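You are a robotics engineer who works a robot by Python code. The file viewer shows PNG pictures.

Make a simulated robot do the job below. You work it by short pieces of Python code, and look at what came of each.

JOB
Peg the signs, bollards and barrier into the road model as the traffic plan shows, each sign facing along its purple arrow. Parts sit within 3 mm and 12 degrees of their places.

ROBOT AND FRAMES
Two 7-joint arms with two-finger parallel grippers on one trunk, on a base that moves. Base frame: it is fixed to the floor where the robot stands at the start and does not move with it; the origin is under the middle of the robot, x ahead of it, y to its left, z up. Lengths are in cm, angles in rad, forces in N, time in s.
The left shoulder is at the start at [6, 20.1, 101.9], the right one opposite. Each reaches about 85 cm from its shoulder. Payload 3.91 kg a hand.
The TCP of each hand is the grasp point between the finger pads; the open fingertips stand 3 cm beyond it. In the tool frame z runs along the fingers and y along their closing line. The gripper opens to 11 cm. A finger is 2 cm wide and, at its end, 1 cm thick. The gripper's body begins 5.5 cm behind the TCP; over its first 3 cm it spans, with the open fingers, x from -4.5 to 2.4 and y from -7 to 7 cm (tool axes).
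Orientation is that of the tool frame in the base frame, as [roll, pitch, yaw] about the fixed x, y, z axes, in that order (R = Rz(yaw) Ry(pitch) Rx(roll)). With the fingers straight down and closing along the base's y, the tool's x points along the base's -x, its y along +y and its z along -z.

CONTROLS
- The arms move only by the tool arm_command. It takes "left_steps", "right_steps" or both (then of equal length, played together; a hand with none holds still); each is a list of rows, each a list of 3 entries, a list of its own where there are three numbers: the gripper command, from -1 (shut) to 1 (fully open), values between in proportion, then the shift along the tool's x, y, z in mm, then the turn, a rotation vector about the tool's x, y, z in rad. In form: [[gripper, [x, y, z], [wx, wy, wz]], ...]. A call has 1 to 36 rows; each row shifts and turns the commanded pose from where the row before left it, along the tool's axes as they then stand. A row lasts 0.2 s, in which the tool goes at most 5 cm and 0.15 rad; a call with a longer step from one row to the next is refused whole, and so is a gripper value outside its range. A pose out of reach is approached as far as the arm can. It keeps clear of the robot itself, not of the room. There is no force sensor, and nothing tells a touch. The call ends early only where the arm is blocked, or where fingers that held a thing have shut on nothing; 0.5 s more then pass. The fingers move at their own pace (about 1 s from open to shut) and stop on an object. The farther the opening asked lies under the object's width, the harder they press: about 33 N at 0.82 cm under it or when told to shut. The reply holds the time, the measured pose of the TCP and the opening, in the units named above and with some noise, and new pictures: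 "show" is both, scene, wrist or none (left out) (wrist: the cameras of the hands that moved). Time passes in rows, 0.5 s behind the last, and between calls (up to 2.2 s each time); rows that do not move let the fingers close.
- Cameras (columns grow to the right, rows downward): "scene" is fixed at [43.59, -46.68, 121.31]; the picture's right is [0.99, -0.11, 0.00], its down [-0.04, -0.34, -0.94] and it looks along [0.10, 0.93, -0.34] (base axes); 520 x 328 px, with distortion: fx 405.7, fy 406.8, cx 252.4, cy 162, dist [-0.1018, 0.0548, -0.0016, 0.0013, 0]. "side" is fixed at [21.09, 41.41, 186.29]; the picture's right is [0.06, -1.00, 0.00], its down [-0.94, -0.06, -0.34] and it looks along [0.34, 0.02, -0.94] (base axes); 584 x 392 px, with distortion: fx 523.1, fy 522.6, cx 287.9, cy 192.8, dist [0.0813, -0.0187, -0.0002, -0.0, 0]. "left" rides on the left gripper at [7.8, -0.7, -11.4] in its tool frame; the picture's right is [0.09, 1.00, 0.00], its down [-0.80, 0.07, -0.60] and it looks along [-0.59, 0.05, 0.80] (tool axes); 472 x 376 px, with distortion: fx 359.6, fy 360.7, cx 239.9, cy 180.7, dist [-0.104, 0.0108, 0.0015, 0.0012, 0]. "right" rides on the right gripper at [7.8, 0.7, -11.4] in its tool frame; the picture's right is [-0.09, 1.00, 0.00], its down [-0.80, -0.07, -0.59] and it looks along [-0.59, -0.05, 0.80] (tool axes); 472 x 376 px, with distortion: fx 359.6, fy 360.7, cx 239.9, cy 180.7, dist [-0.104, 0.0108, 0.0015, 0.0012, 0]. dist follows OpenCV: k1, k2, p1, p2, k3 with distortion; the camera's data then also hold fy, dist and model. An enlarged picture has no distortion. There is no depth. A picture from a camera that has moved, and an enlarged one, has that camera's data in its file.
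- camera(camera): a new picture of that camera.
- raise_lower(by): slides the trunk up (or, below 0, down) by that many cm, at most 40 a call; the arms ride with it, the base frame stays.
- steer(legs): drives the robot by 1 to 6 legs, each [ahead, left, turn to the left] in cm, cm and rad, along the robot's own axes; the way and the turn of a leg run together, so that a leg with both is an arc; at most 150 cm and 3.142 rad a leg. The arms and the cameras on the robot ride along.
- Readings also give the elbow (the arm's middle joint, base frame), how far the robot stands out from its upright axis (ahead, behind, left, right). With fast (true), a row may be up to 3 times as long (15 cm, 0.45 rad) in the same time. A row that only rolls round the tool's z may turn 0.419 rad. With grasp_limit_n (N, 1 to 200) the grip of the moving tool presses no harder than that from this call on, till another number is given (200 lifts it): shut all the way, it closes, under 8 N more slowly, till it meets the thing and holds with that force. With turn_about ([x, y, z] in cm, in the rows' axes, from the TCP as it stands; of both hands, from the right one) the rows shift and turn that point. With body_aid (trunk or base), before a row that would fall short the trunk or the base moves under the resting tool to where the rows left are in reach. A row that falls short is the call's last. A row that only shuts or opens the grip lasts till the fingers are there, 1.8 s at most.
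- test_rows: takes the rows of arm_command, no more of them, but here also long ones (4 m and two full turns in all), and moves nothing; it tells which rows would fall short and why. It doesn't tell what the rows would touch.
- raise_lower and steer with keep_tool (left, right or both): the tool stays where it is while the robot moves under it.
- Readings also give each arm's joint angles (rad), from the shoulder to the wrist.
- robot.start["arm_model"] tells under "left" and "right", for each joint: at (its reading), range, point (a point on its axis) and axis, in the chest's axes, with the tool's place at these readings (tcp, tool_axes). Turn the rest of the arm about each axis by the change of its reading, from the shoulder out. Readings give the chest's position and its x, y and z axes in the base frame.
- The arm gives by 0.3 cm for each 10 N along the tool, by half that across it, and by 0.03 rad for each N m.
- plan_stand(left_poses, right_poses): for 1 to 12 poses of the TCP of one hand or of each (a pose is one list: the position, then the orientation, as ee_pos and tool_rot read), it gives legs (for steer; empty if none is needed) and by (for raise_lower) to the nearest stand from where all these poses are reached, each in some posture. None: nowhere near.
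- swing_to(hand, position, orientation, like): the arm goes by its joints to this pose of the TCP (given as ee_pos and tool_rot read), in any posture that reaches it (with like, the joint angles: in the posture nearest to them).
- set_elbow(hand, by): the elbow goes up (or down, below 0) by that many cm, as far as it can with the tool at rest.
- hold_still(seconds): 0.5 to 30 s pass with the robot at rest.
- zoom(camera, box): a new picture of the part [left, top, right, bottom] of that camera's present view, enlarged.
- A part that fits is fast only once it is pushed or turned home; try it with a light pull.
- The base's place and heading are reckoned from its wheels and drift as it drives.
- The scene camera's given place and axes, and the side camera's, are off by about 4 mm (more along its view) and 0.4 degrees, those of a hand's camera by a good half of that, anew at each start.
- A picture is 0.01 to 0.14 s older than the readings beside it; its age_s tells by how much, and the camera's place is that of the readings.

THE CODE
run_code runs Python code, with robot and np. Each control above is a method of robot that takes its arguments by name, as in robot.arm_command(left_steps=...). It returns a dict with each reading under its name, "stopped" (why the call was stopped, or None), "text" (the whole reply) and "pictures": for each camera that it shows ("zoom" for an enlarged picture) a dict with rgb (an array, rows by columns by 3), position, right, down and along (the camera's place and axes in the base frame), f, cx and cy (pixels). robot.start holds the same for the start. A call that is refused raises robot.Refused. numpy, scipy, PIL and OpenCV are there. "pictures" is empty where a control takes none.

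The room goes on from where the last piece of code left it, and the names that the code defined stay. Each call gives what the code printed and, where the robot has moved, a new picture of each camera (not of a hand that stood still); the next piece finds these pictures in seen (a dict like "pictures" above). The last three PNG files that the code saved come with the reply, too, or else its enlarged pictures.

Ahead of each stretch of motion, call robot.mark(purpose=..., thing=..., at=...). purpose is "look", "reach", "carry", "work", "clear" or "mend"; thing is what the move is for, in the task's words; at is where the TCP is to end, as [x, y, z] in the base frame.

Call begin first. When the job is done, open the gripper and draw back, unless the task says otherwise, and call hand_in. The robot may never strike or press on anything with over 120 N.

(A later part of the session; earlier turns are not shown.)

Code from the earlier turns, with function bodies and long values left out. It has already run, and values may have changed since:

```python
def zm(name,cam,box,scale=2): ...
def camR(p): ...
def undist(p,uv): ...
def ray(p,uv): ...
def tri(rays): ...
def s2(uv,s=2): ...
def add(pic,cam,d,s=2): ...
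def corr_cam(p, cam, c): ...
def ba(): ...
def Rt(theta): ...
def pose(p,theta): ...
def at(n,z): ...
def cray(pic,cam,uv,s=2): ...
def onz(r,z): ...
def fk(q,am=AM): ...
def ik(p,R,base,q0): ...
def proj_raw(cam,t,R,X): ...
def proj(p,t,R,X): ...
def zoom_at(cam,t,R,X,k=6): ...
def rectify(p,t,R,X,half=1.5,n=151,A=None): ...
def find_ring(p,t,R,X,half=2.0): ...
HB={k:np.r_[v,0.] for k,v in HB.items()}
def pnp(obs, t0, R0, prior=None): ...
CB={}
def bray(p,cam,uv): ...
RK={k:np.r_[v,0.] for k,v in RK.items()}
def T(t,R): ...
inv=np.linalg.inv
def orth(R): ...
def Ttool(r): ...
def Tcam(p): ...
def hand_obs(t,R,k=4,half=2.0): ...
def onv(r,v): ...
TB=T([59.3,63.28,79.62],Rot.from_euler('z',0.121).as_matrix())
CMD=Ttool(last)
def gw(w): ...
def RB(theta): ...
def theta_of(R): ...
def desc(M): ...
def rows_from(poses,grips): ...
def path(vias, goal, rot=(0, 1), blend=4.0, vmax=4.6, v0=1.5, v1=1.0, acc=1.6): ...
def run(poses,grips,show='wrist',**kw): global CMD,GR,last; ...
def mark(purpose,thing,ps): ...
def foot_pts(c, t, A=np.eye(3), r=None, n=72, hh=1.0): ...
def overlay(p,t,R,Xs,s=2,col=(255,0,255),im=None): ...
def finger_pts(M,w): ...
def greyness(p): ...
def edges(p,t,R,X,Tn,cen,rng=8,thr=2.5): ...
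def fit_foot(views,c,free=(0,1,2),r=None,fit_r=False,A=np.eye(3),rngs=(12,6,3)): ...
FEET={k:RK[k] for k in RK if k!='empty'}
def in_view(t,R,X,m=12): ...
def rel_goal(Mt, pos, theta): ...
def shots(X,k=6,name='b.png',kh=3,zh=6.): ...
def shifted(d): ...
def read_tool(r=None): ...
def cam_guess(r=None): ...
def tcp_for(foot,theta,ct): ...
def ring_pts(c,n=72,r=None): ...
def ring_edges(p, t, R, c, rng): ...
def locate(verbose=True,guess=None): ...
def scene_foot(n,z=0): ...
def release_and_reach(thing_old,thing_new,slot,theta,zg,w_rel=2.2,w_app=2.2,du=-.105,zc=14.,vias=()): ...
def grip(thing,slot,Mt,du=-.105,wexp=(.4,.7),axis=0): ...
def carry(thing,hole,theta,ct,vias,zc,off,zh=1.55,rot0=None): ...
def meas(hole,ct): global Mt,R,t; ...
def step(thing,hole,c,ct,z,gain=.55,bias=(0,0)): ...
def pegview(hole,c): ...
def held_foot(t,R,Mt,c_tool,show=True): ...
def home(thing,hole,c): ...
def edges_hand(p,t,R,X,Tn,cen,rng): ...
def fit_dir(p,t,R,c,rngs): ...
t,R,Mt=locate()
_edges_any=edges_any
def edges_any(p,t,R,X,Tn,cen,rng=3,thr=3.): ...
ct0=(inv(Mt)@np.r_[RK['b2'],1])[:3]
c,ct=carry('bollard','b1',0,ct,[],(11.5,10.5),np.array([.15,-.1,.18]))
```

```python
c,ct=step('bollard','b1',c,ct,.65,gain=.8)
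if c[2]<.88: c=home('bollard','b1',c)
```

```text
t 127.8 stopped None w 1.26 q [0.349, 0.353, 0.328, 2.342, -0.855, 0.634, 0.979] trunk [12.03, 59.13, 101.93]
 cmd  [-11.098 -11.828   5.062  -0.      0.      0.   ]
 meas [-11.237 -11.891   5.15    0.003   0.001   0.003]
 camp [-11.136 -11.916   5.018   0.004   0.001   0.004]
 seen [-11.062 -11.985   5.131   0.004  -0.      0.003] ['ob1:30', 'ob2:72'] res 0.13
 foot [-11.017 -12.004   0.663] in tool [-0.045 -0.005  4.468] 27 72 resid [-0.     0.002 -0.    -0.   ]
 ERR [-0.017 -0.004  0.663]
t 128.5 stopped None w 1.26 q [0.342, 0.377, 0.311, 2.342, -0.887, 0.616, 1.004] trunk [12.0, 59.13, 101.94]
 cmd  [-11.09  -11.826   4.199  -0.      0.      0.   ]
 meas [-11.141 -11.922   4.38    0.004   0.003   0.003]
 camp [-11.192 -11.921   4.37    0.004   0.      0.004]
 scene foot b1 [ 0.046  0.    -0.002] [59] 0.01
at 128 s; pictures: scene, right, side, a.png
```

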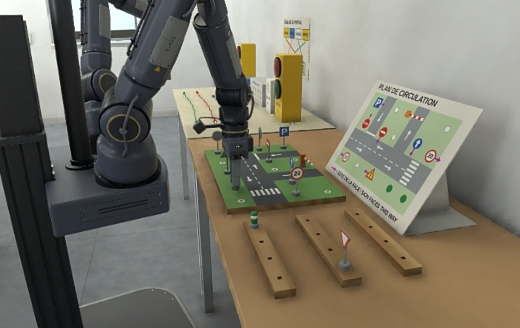

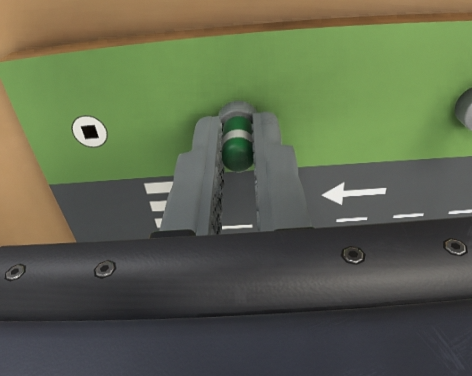

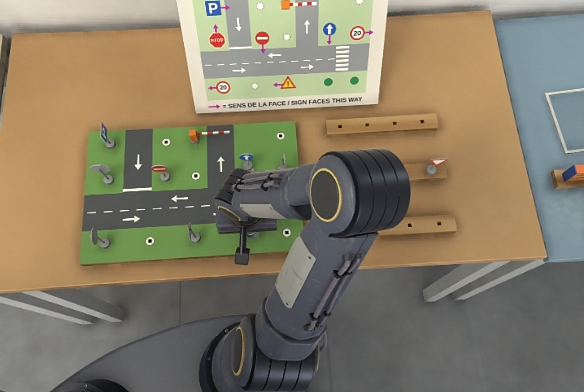

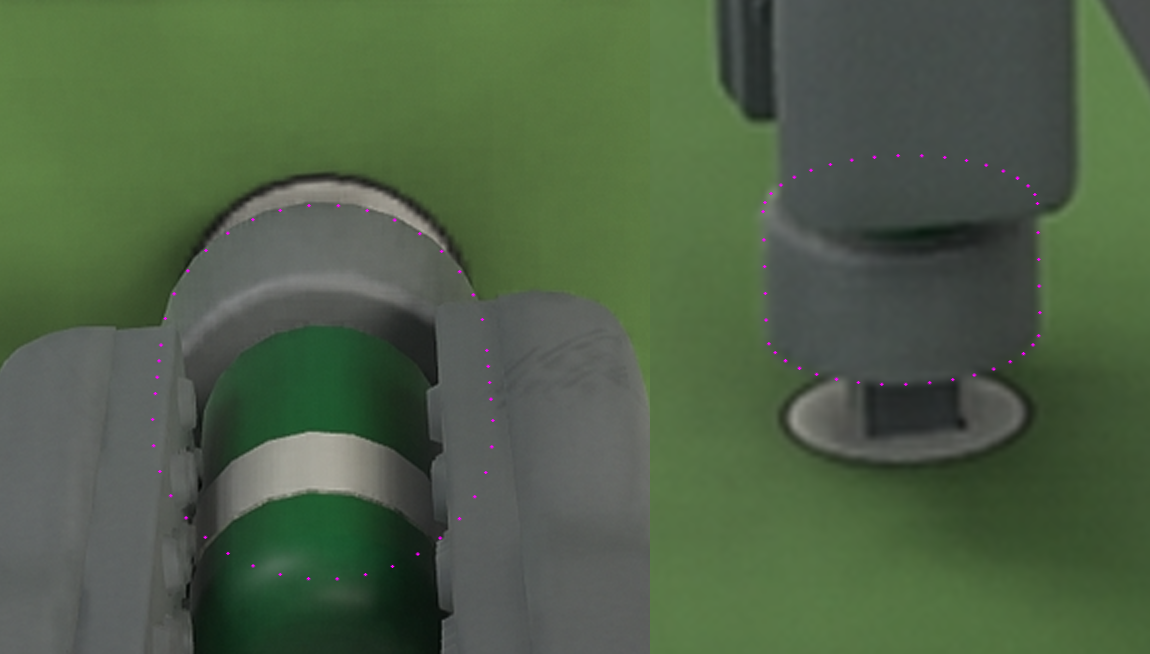

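```python
OFFC=np.array([.12,-.2,.03])
r=release_and_reach('bollard','second bollard','b1',0,4.6,w_rel=3.0,w_app=3.0,du=0,zc=9.5)
FEET['m_b1']=HB['b1']
t,R,Mt=locate()
shots(RK['b1']+[0,0,2.5],zh=4)
```

```text
t 129.3 stopped None w 2.96 q [0.34, 0.384, 0.304, 2.342, -0.897, 0.611, 1.011] trunk [12.02, 59.13, 101.92]
 cmd  [-11.09  -11.826   4.199  -0.      0.      0.   ]
 meas [-11.293 -12.015   4.1     0.004   0.003   0.003]
11 every row is in reach
t 131.9 stopped None w 2.96 q [0.824, 0.199, 0.009, 2.18, -0.475, 0.553, -0.161] trunk [12.02, 59.09, 101.93]
 cmd  [-11.12  -32.775   4.57   -0.      0.      0.   ]
 meas [-11.256 -33.003   4.67    0.004   0.004   0.003]
 camp [-11.216 -32.97    4.655   0.004   0.002   0.004]
 seen [-11.009 -33.064   4.728   0.004   0.003   0.003] ['b1'] res 0.19
at 132 s; pictures: scene, right, side, b.png, a.png
```

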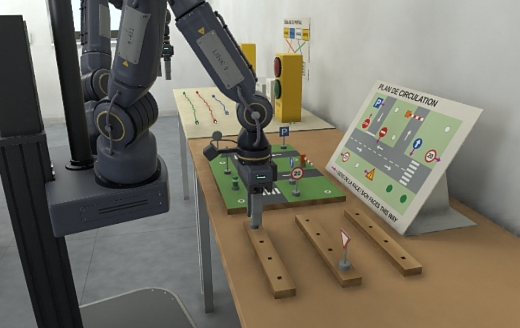

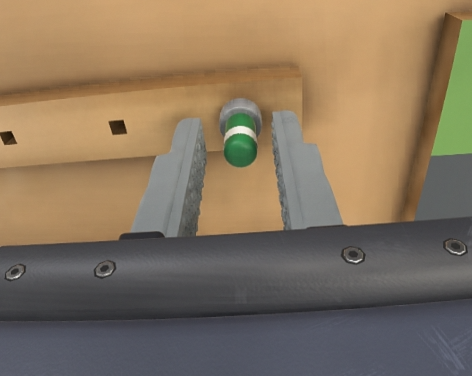

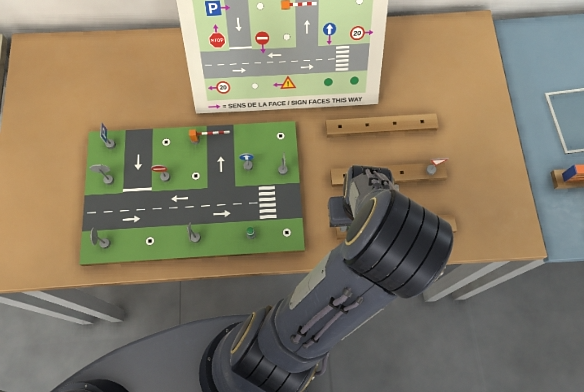

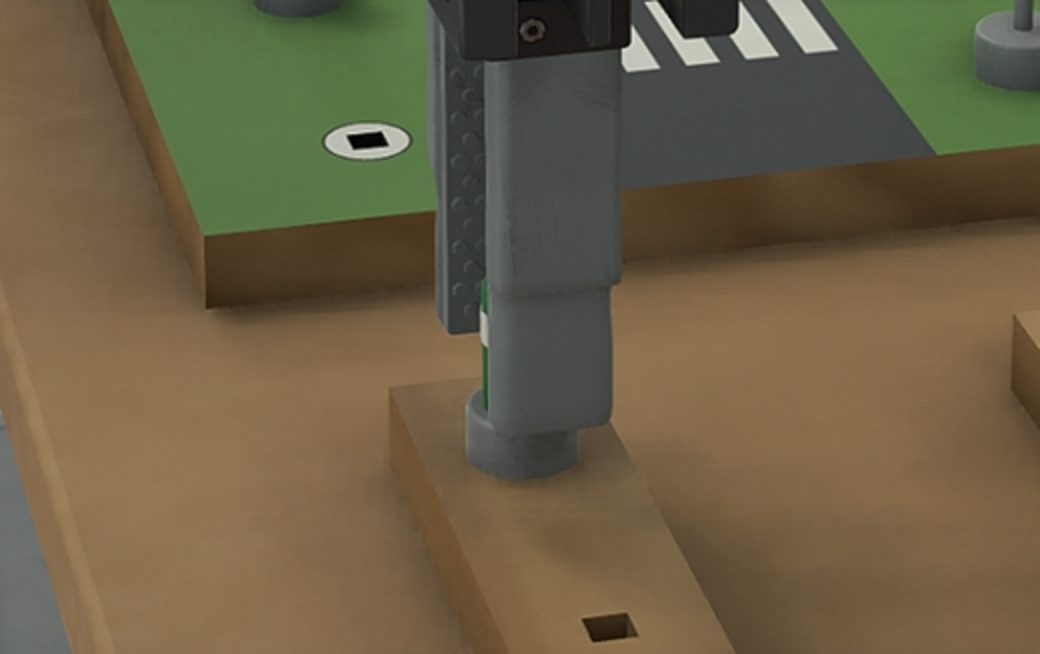

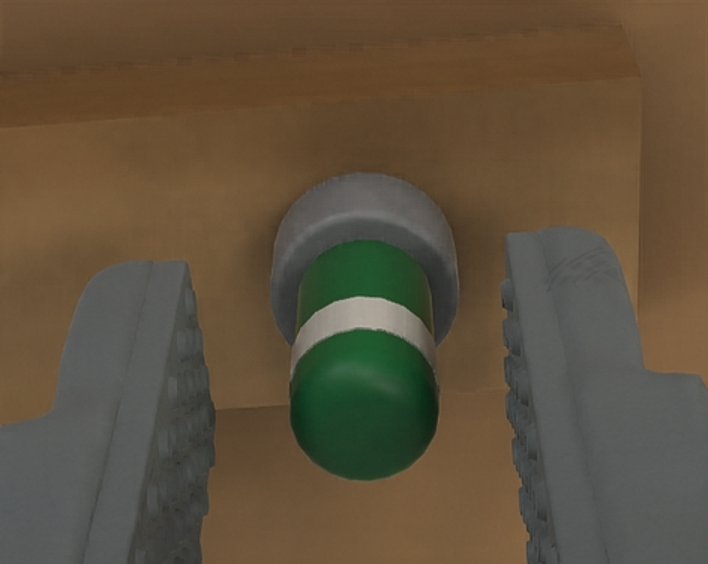

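```python
ct0=(inv(Mt)@np.r_[RK['b1'],1])[:3]
ct=grip('second bollard','b1',Mt,du=0,wexp=(1.1,1.6),axis=1); print(ct0); ct=np.array([ct0[0]-.03,-.01,ct0[2]+.03])
c,ct=carry('second bollard','b2',0,ct,[],(11,10.5),np.array([.08,-.17,.08]))
```

```text
t 133.3 stopped None w 1.27 q [0.82, 0.199, 0.009, 2.182, -0.471, 0.557, -0.159] trunk [12.01, 59.09, 101.93]
 cmd  [-11.12  -32.713   4.57   -0.      0.      0.   ]
 meas [-11.245 -32.833   4.78    0.003   0.006   0.002]
 camp [-11.279 -32.837   4.669   0.006   0.003   0.001]
 seen [-11.132 -32.885   4.825   0.004   0.004   0.001] [] res 0.0
 ct [-0.153 -0.084  4.824]
[-0.023  0.102  4.728]
10 every row is in reach
t 135.8 stopped None w 1.27 q [0.572, 0.199, 0.265, 2.335, -0.698, 0.625, 0.536] trunk [12.01, 59.11, 101.88]
 cmd  [-11.133 -19.32    6.228  -0.      0.      0.   ]
 meas [-11.097 -19.433   6.3     0.003   0.006   0.003]
 camp [-11.123 -19.442   6.218   0.005   0.003   0.001]
 seen [-11.046 -19.521   6.372   0.007   0.005   0.003] ['m_b1', 'ob2:40'] res 0.19
 foot [-10.925 -19.566   1.551] in tool [-0.143 -0.03   4.82 ] 19 80 resid [ 0.    -0.002  0.     0.   ]
 ERR [ 0.075 -0.066  1.551]
at 136 s; pictures: scene, right, side, a.png
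```

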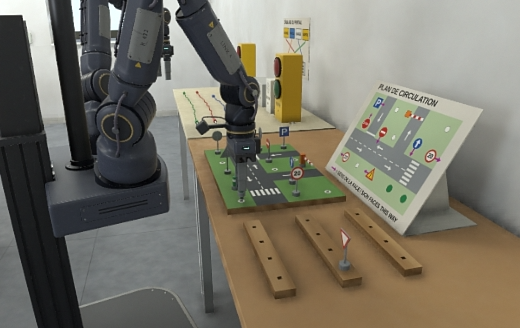

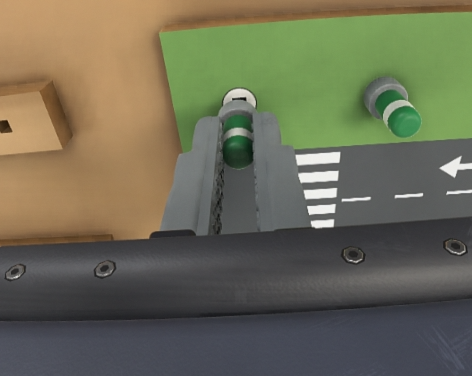

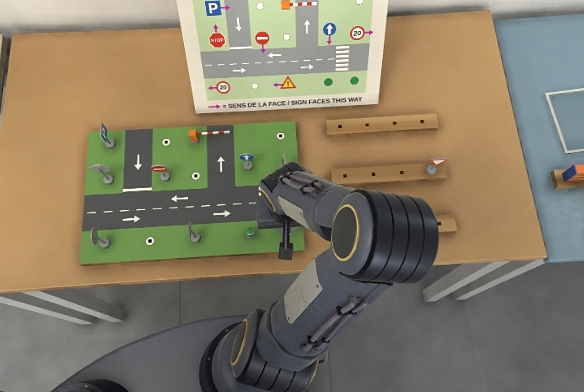

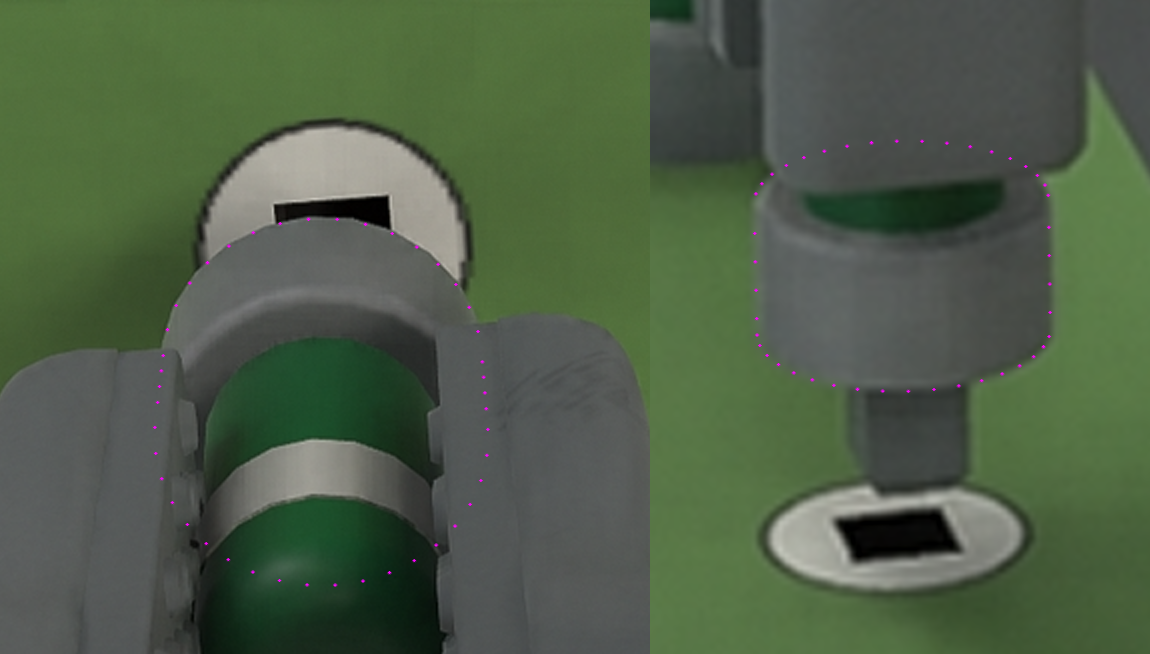

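```python
c,ct=step('second bollard','b2',c,ct,.65,gain=.8)
if c[2]<.88: c=home('second bollard','b2',c)
```

```text
t 136.5 stopped None w 1.27 q [0.569, 0.23, 0.248, 2.342, -0.737, 0.592, 0.567] trunk [12.02, 59.12, 101.88]
 cmd  [-11.192 -19.267   5.326  -0.      0.      0.   ]
 meas [-11.28  -19.451   5.31    0.003   0.006  -0.001]
 camp [-11.252 -19.458   5.244   0.005   0.006  -0.003]
 seen [-11.096 -19.488   5.437   0.008   0.006   0.   ] ['m_b1', 'ob2:30'] res 0.22
 foot [-10.989 -19.506   0.62 ] in tool [-0.134 -0.018  4.816] 30 77 resid [ 0.    -0.014  0.002  0.002]
 ERR [ 0.011 -0.006  0.62 ]
t 137.1 stopped None w 1.27 q [0.557, 0.255, 0.232, 2.344, -0.773, 0.576, 0.604] trunk [12.1, 59.16, 101.76]
 cmd  [-11.198 -19.264   4.506  -0.      0.      0.   ]
 meas [-11.175 -19.413   4.6     0.003   0.007   0.002]
 camp [-11.249 -19.341   4.789   0.003   0.006   0.004]
 scene foot b2 [ 0.008  0.    -0.008] [62] 0.01
at 137 s; pictures: scene, right, side, a.png
```

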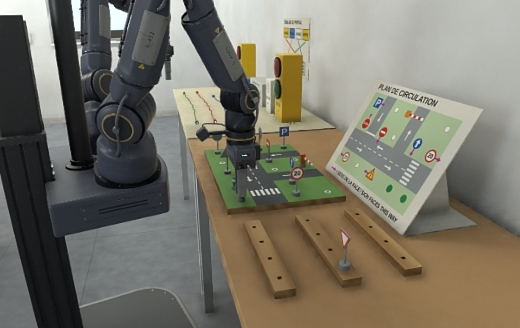

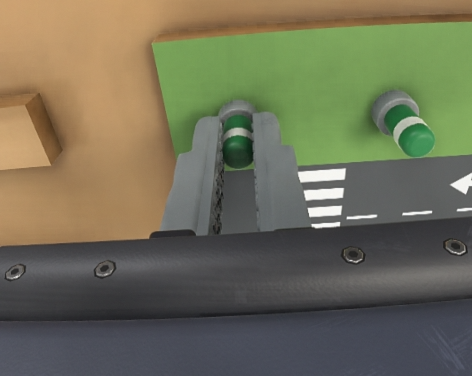

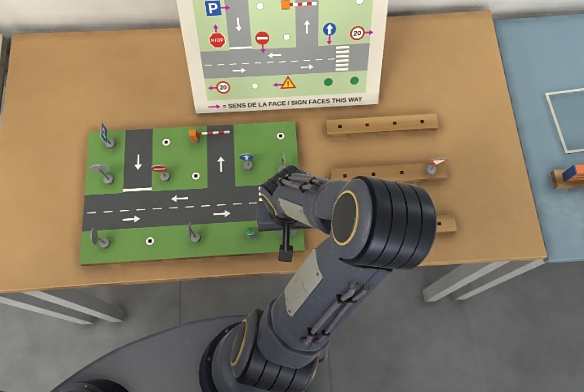

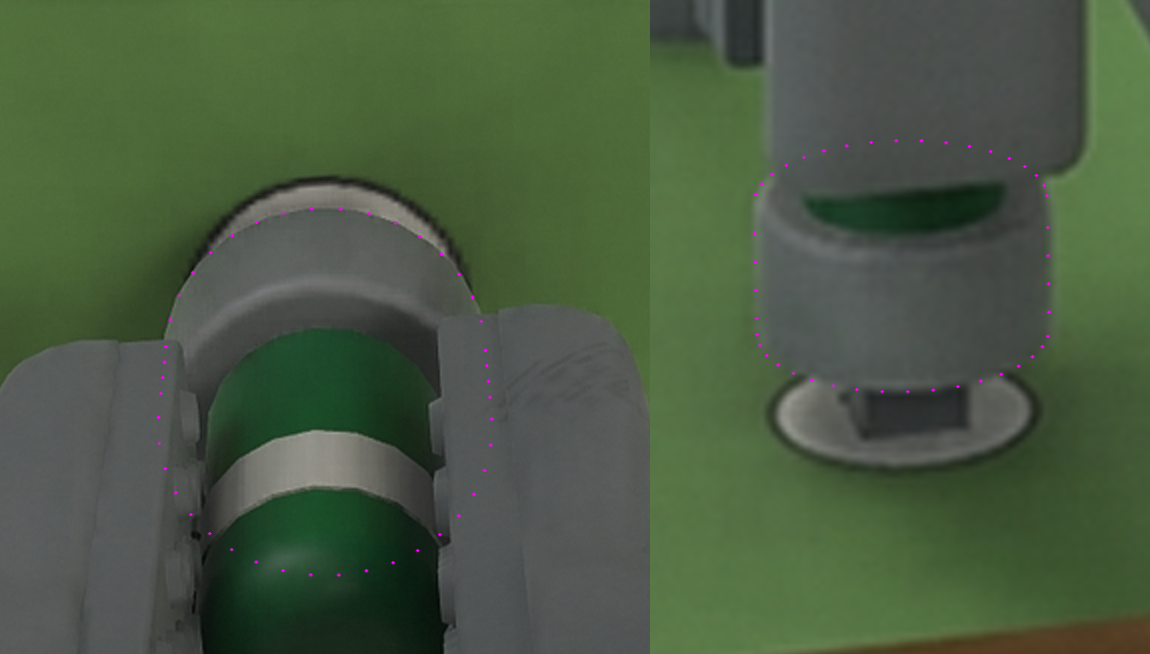

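```python
S=inv(TB)@CMD
ps=path([[S[0,3],S[1,3],15]],T([-13,-38,28],RB(0)),rot=(0,0),blend=5)
gs=list(np.interp(np.arange(len(ps)),[2,len(ps)-2],[gw(3),1]))
print(robot.test_rows(right_steps=rows_from(ps,gs))['text'])
mark('clear','second bollard',ps)
r=run([CMD.copy()]+ps,[gw(3)]+gs)
edges_any=_edges_any
for n in ['P','stop','noentry','bar','arrow','t20r','t20l','warn','b1','b2']:
    A=[];y=[];k=[]
    for cam in ('scene','side'):
        p=zoom_at(cam,*CB[cam],HB[n],6); cc,a,b,m=fit_dir(p,*CB[cam],HB[n].copy(),None); A+=[a,b]; y+=[a@cc,b@cc]; k.append(m)
    print(n,(np.linalg.lstsq(np.array(A),np.array(y),rcond=None)[0]-HB[n])*10,'mm',k)
zm('a','scene',[200,118,355,220]); zm('b','side',[75,112,310,270]); zm('c','side',[175,0,395,120])
```

```text
every row is in reach
t 140.5 stopped None w 11.0 q [0.693, -0.239, -0.089, 1.768, -0.271, 1.367, -0.483] trunk [12.11, 59.14, 101.74]
 cmd  [-13. -38.  28.  -0.   0.   0.]
 meas [-13.123 -38.165  28.16    0.002   0.     -0.002]
 camp [-13.085 -38.131  28.162   0.002  -0.002  -0.002]
P [-0.291 -0.292 -0.008] mm [155, 143]
stop [ 0.138 -0.194  0.097] mm [156, 152]
noentry [-0.17  -0.147 -0.089] mm [152, 150]
bar [0.168 0.039 0.107] mm [100, 136]
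arrow [ 0.138 -0.039  0.074] mm [125, 154]
t20r [-0.083 -0.089 -0.034] mm [152, 148]
t20l [ 0.013 -0.217 -0.063] mm [158, 153]
warn [ 0.067 -0.022  0.031] mm [152, 141]
b1 [ 0.329 -0.158  0.071] mm [113, 130]
b2 [ 0.059 -0.106 -0.076] mm [122, 132]
a 1295.7 178.9 140.8 (327, 520, 3)
b 1297.4 525.3 200.0 (391, 584, 3)
c 1395.8 299.6 528.2 (391, 584, 3)
at 140 s; pictures: scene, right, side, a.png, b.png, c.png
```

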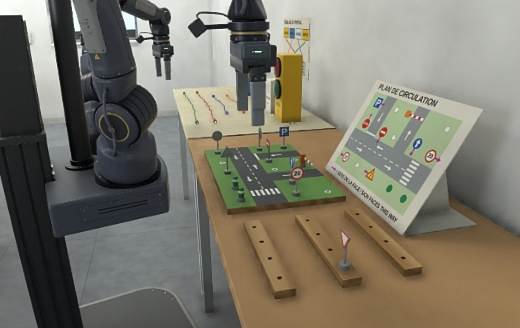

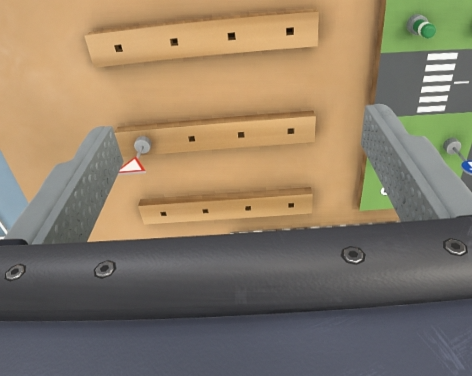

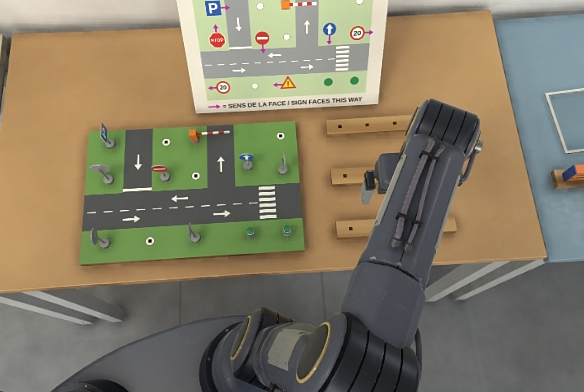

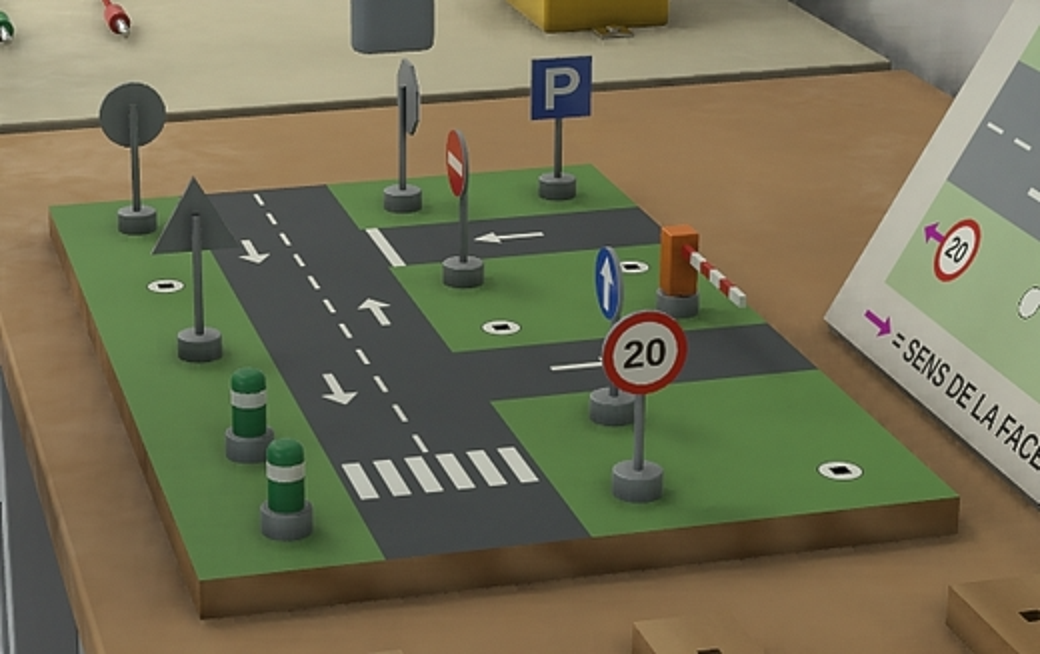

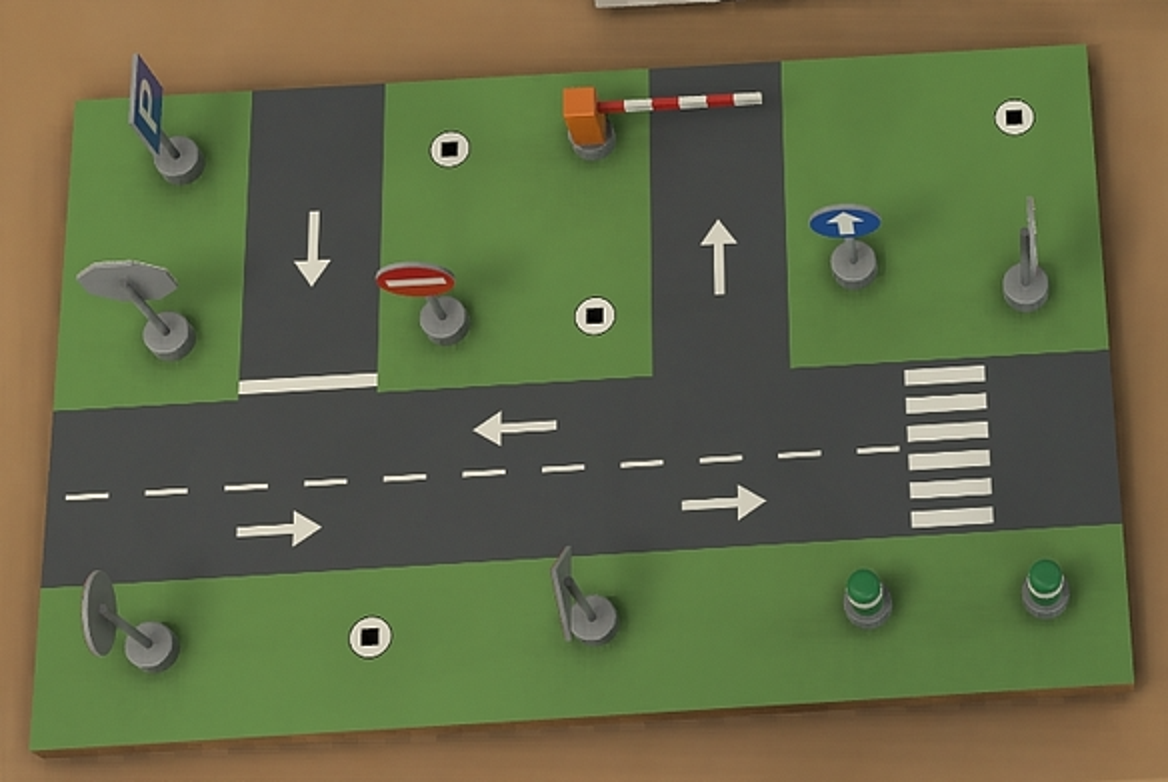

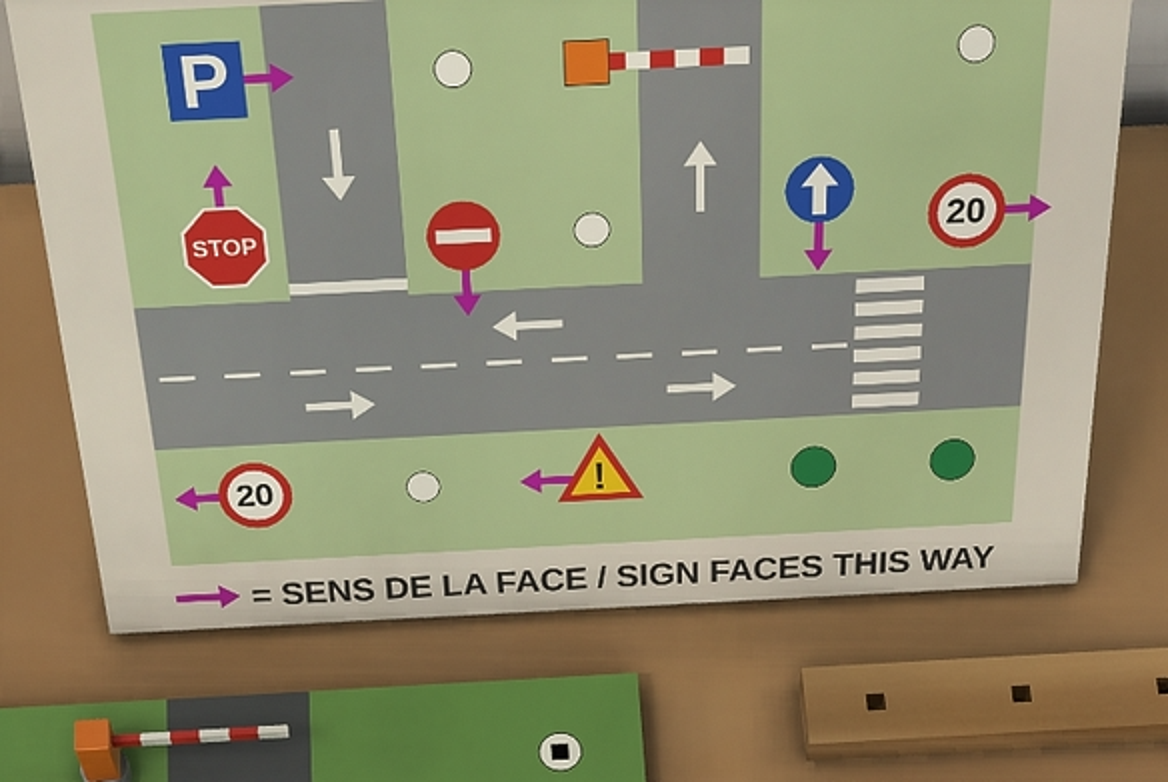

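Request:
hand_in()

```text
Handed in.
```

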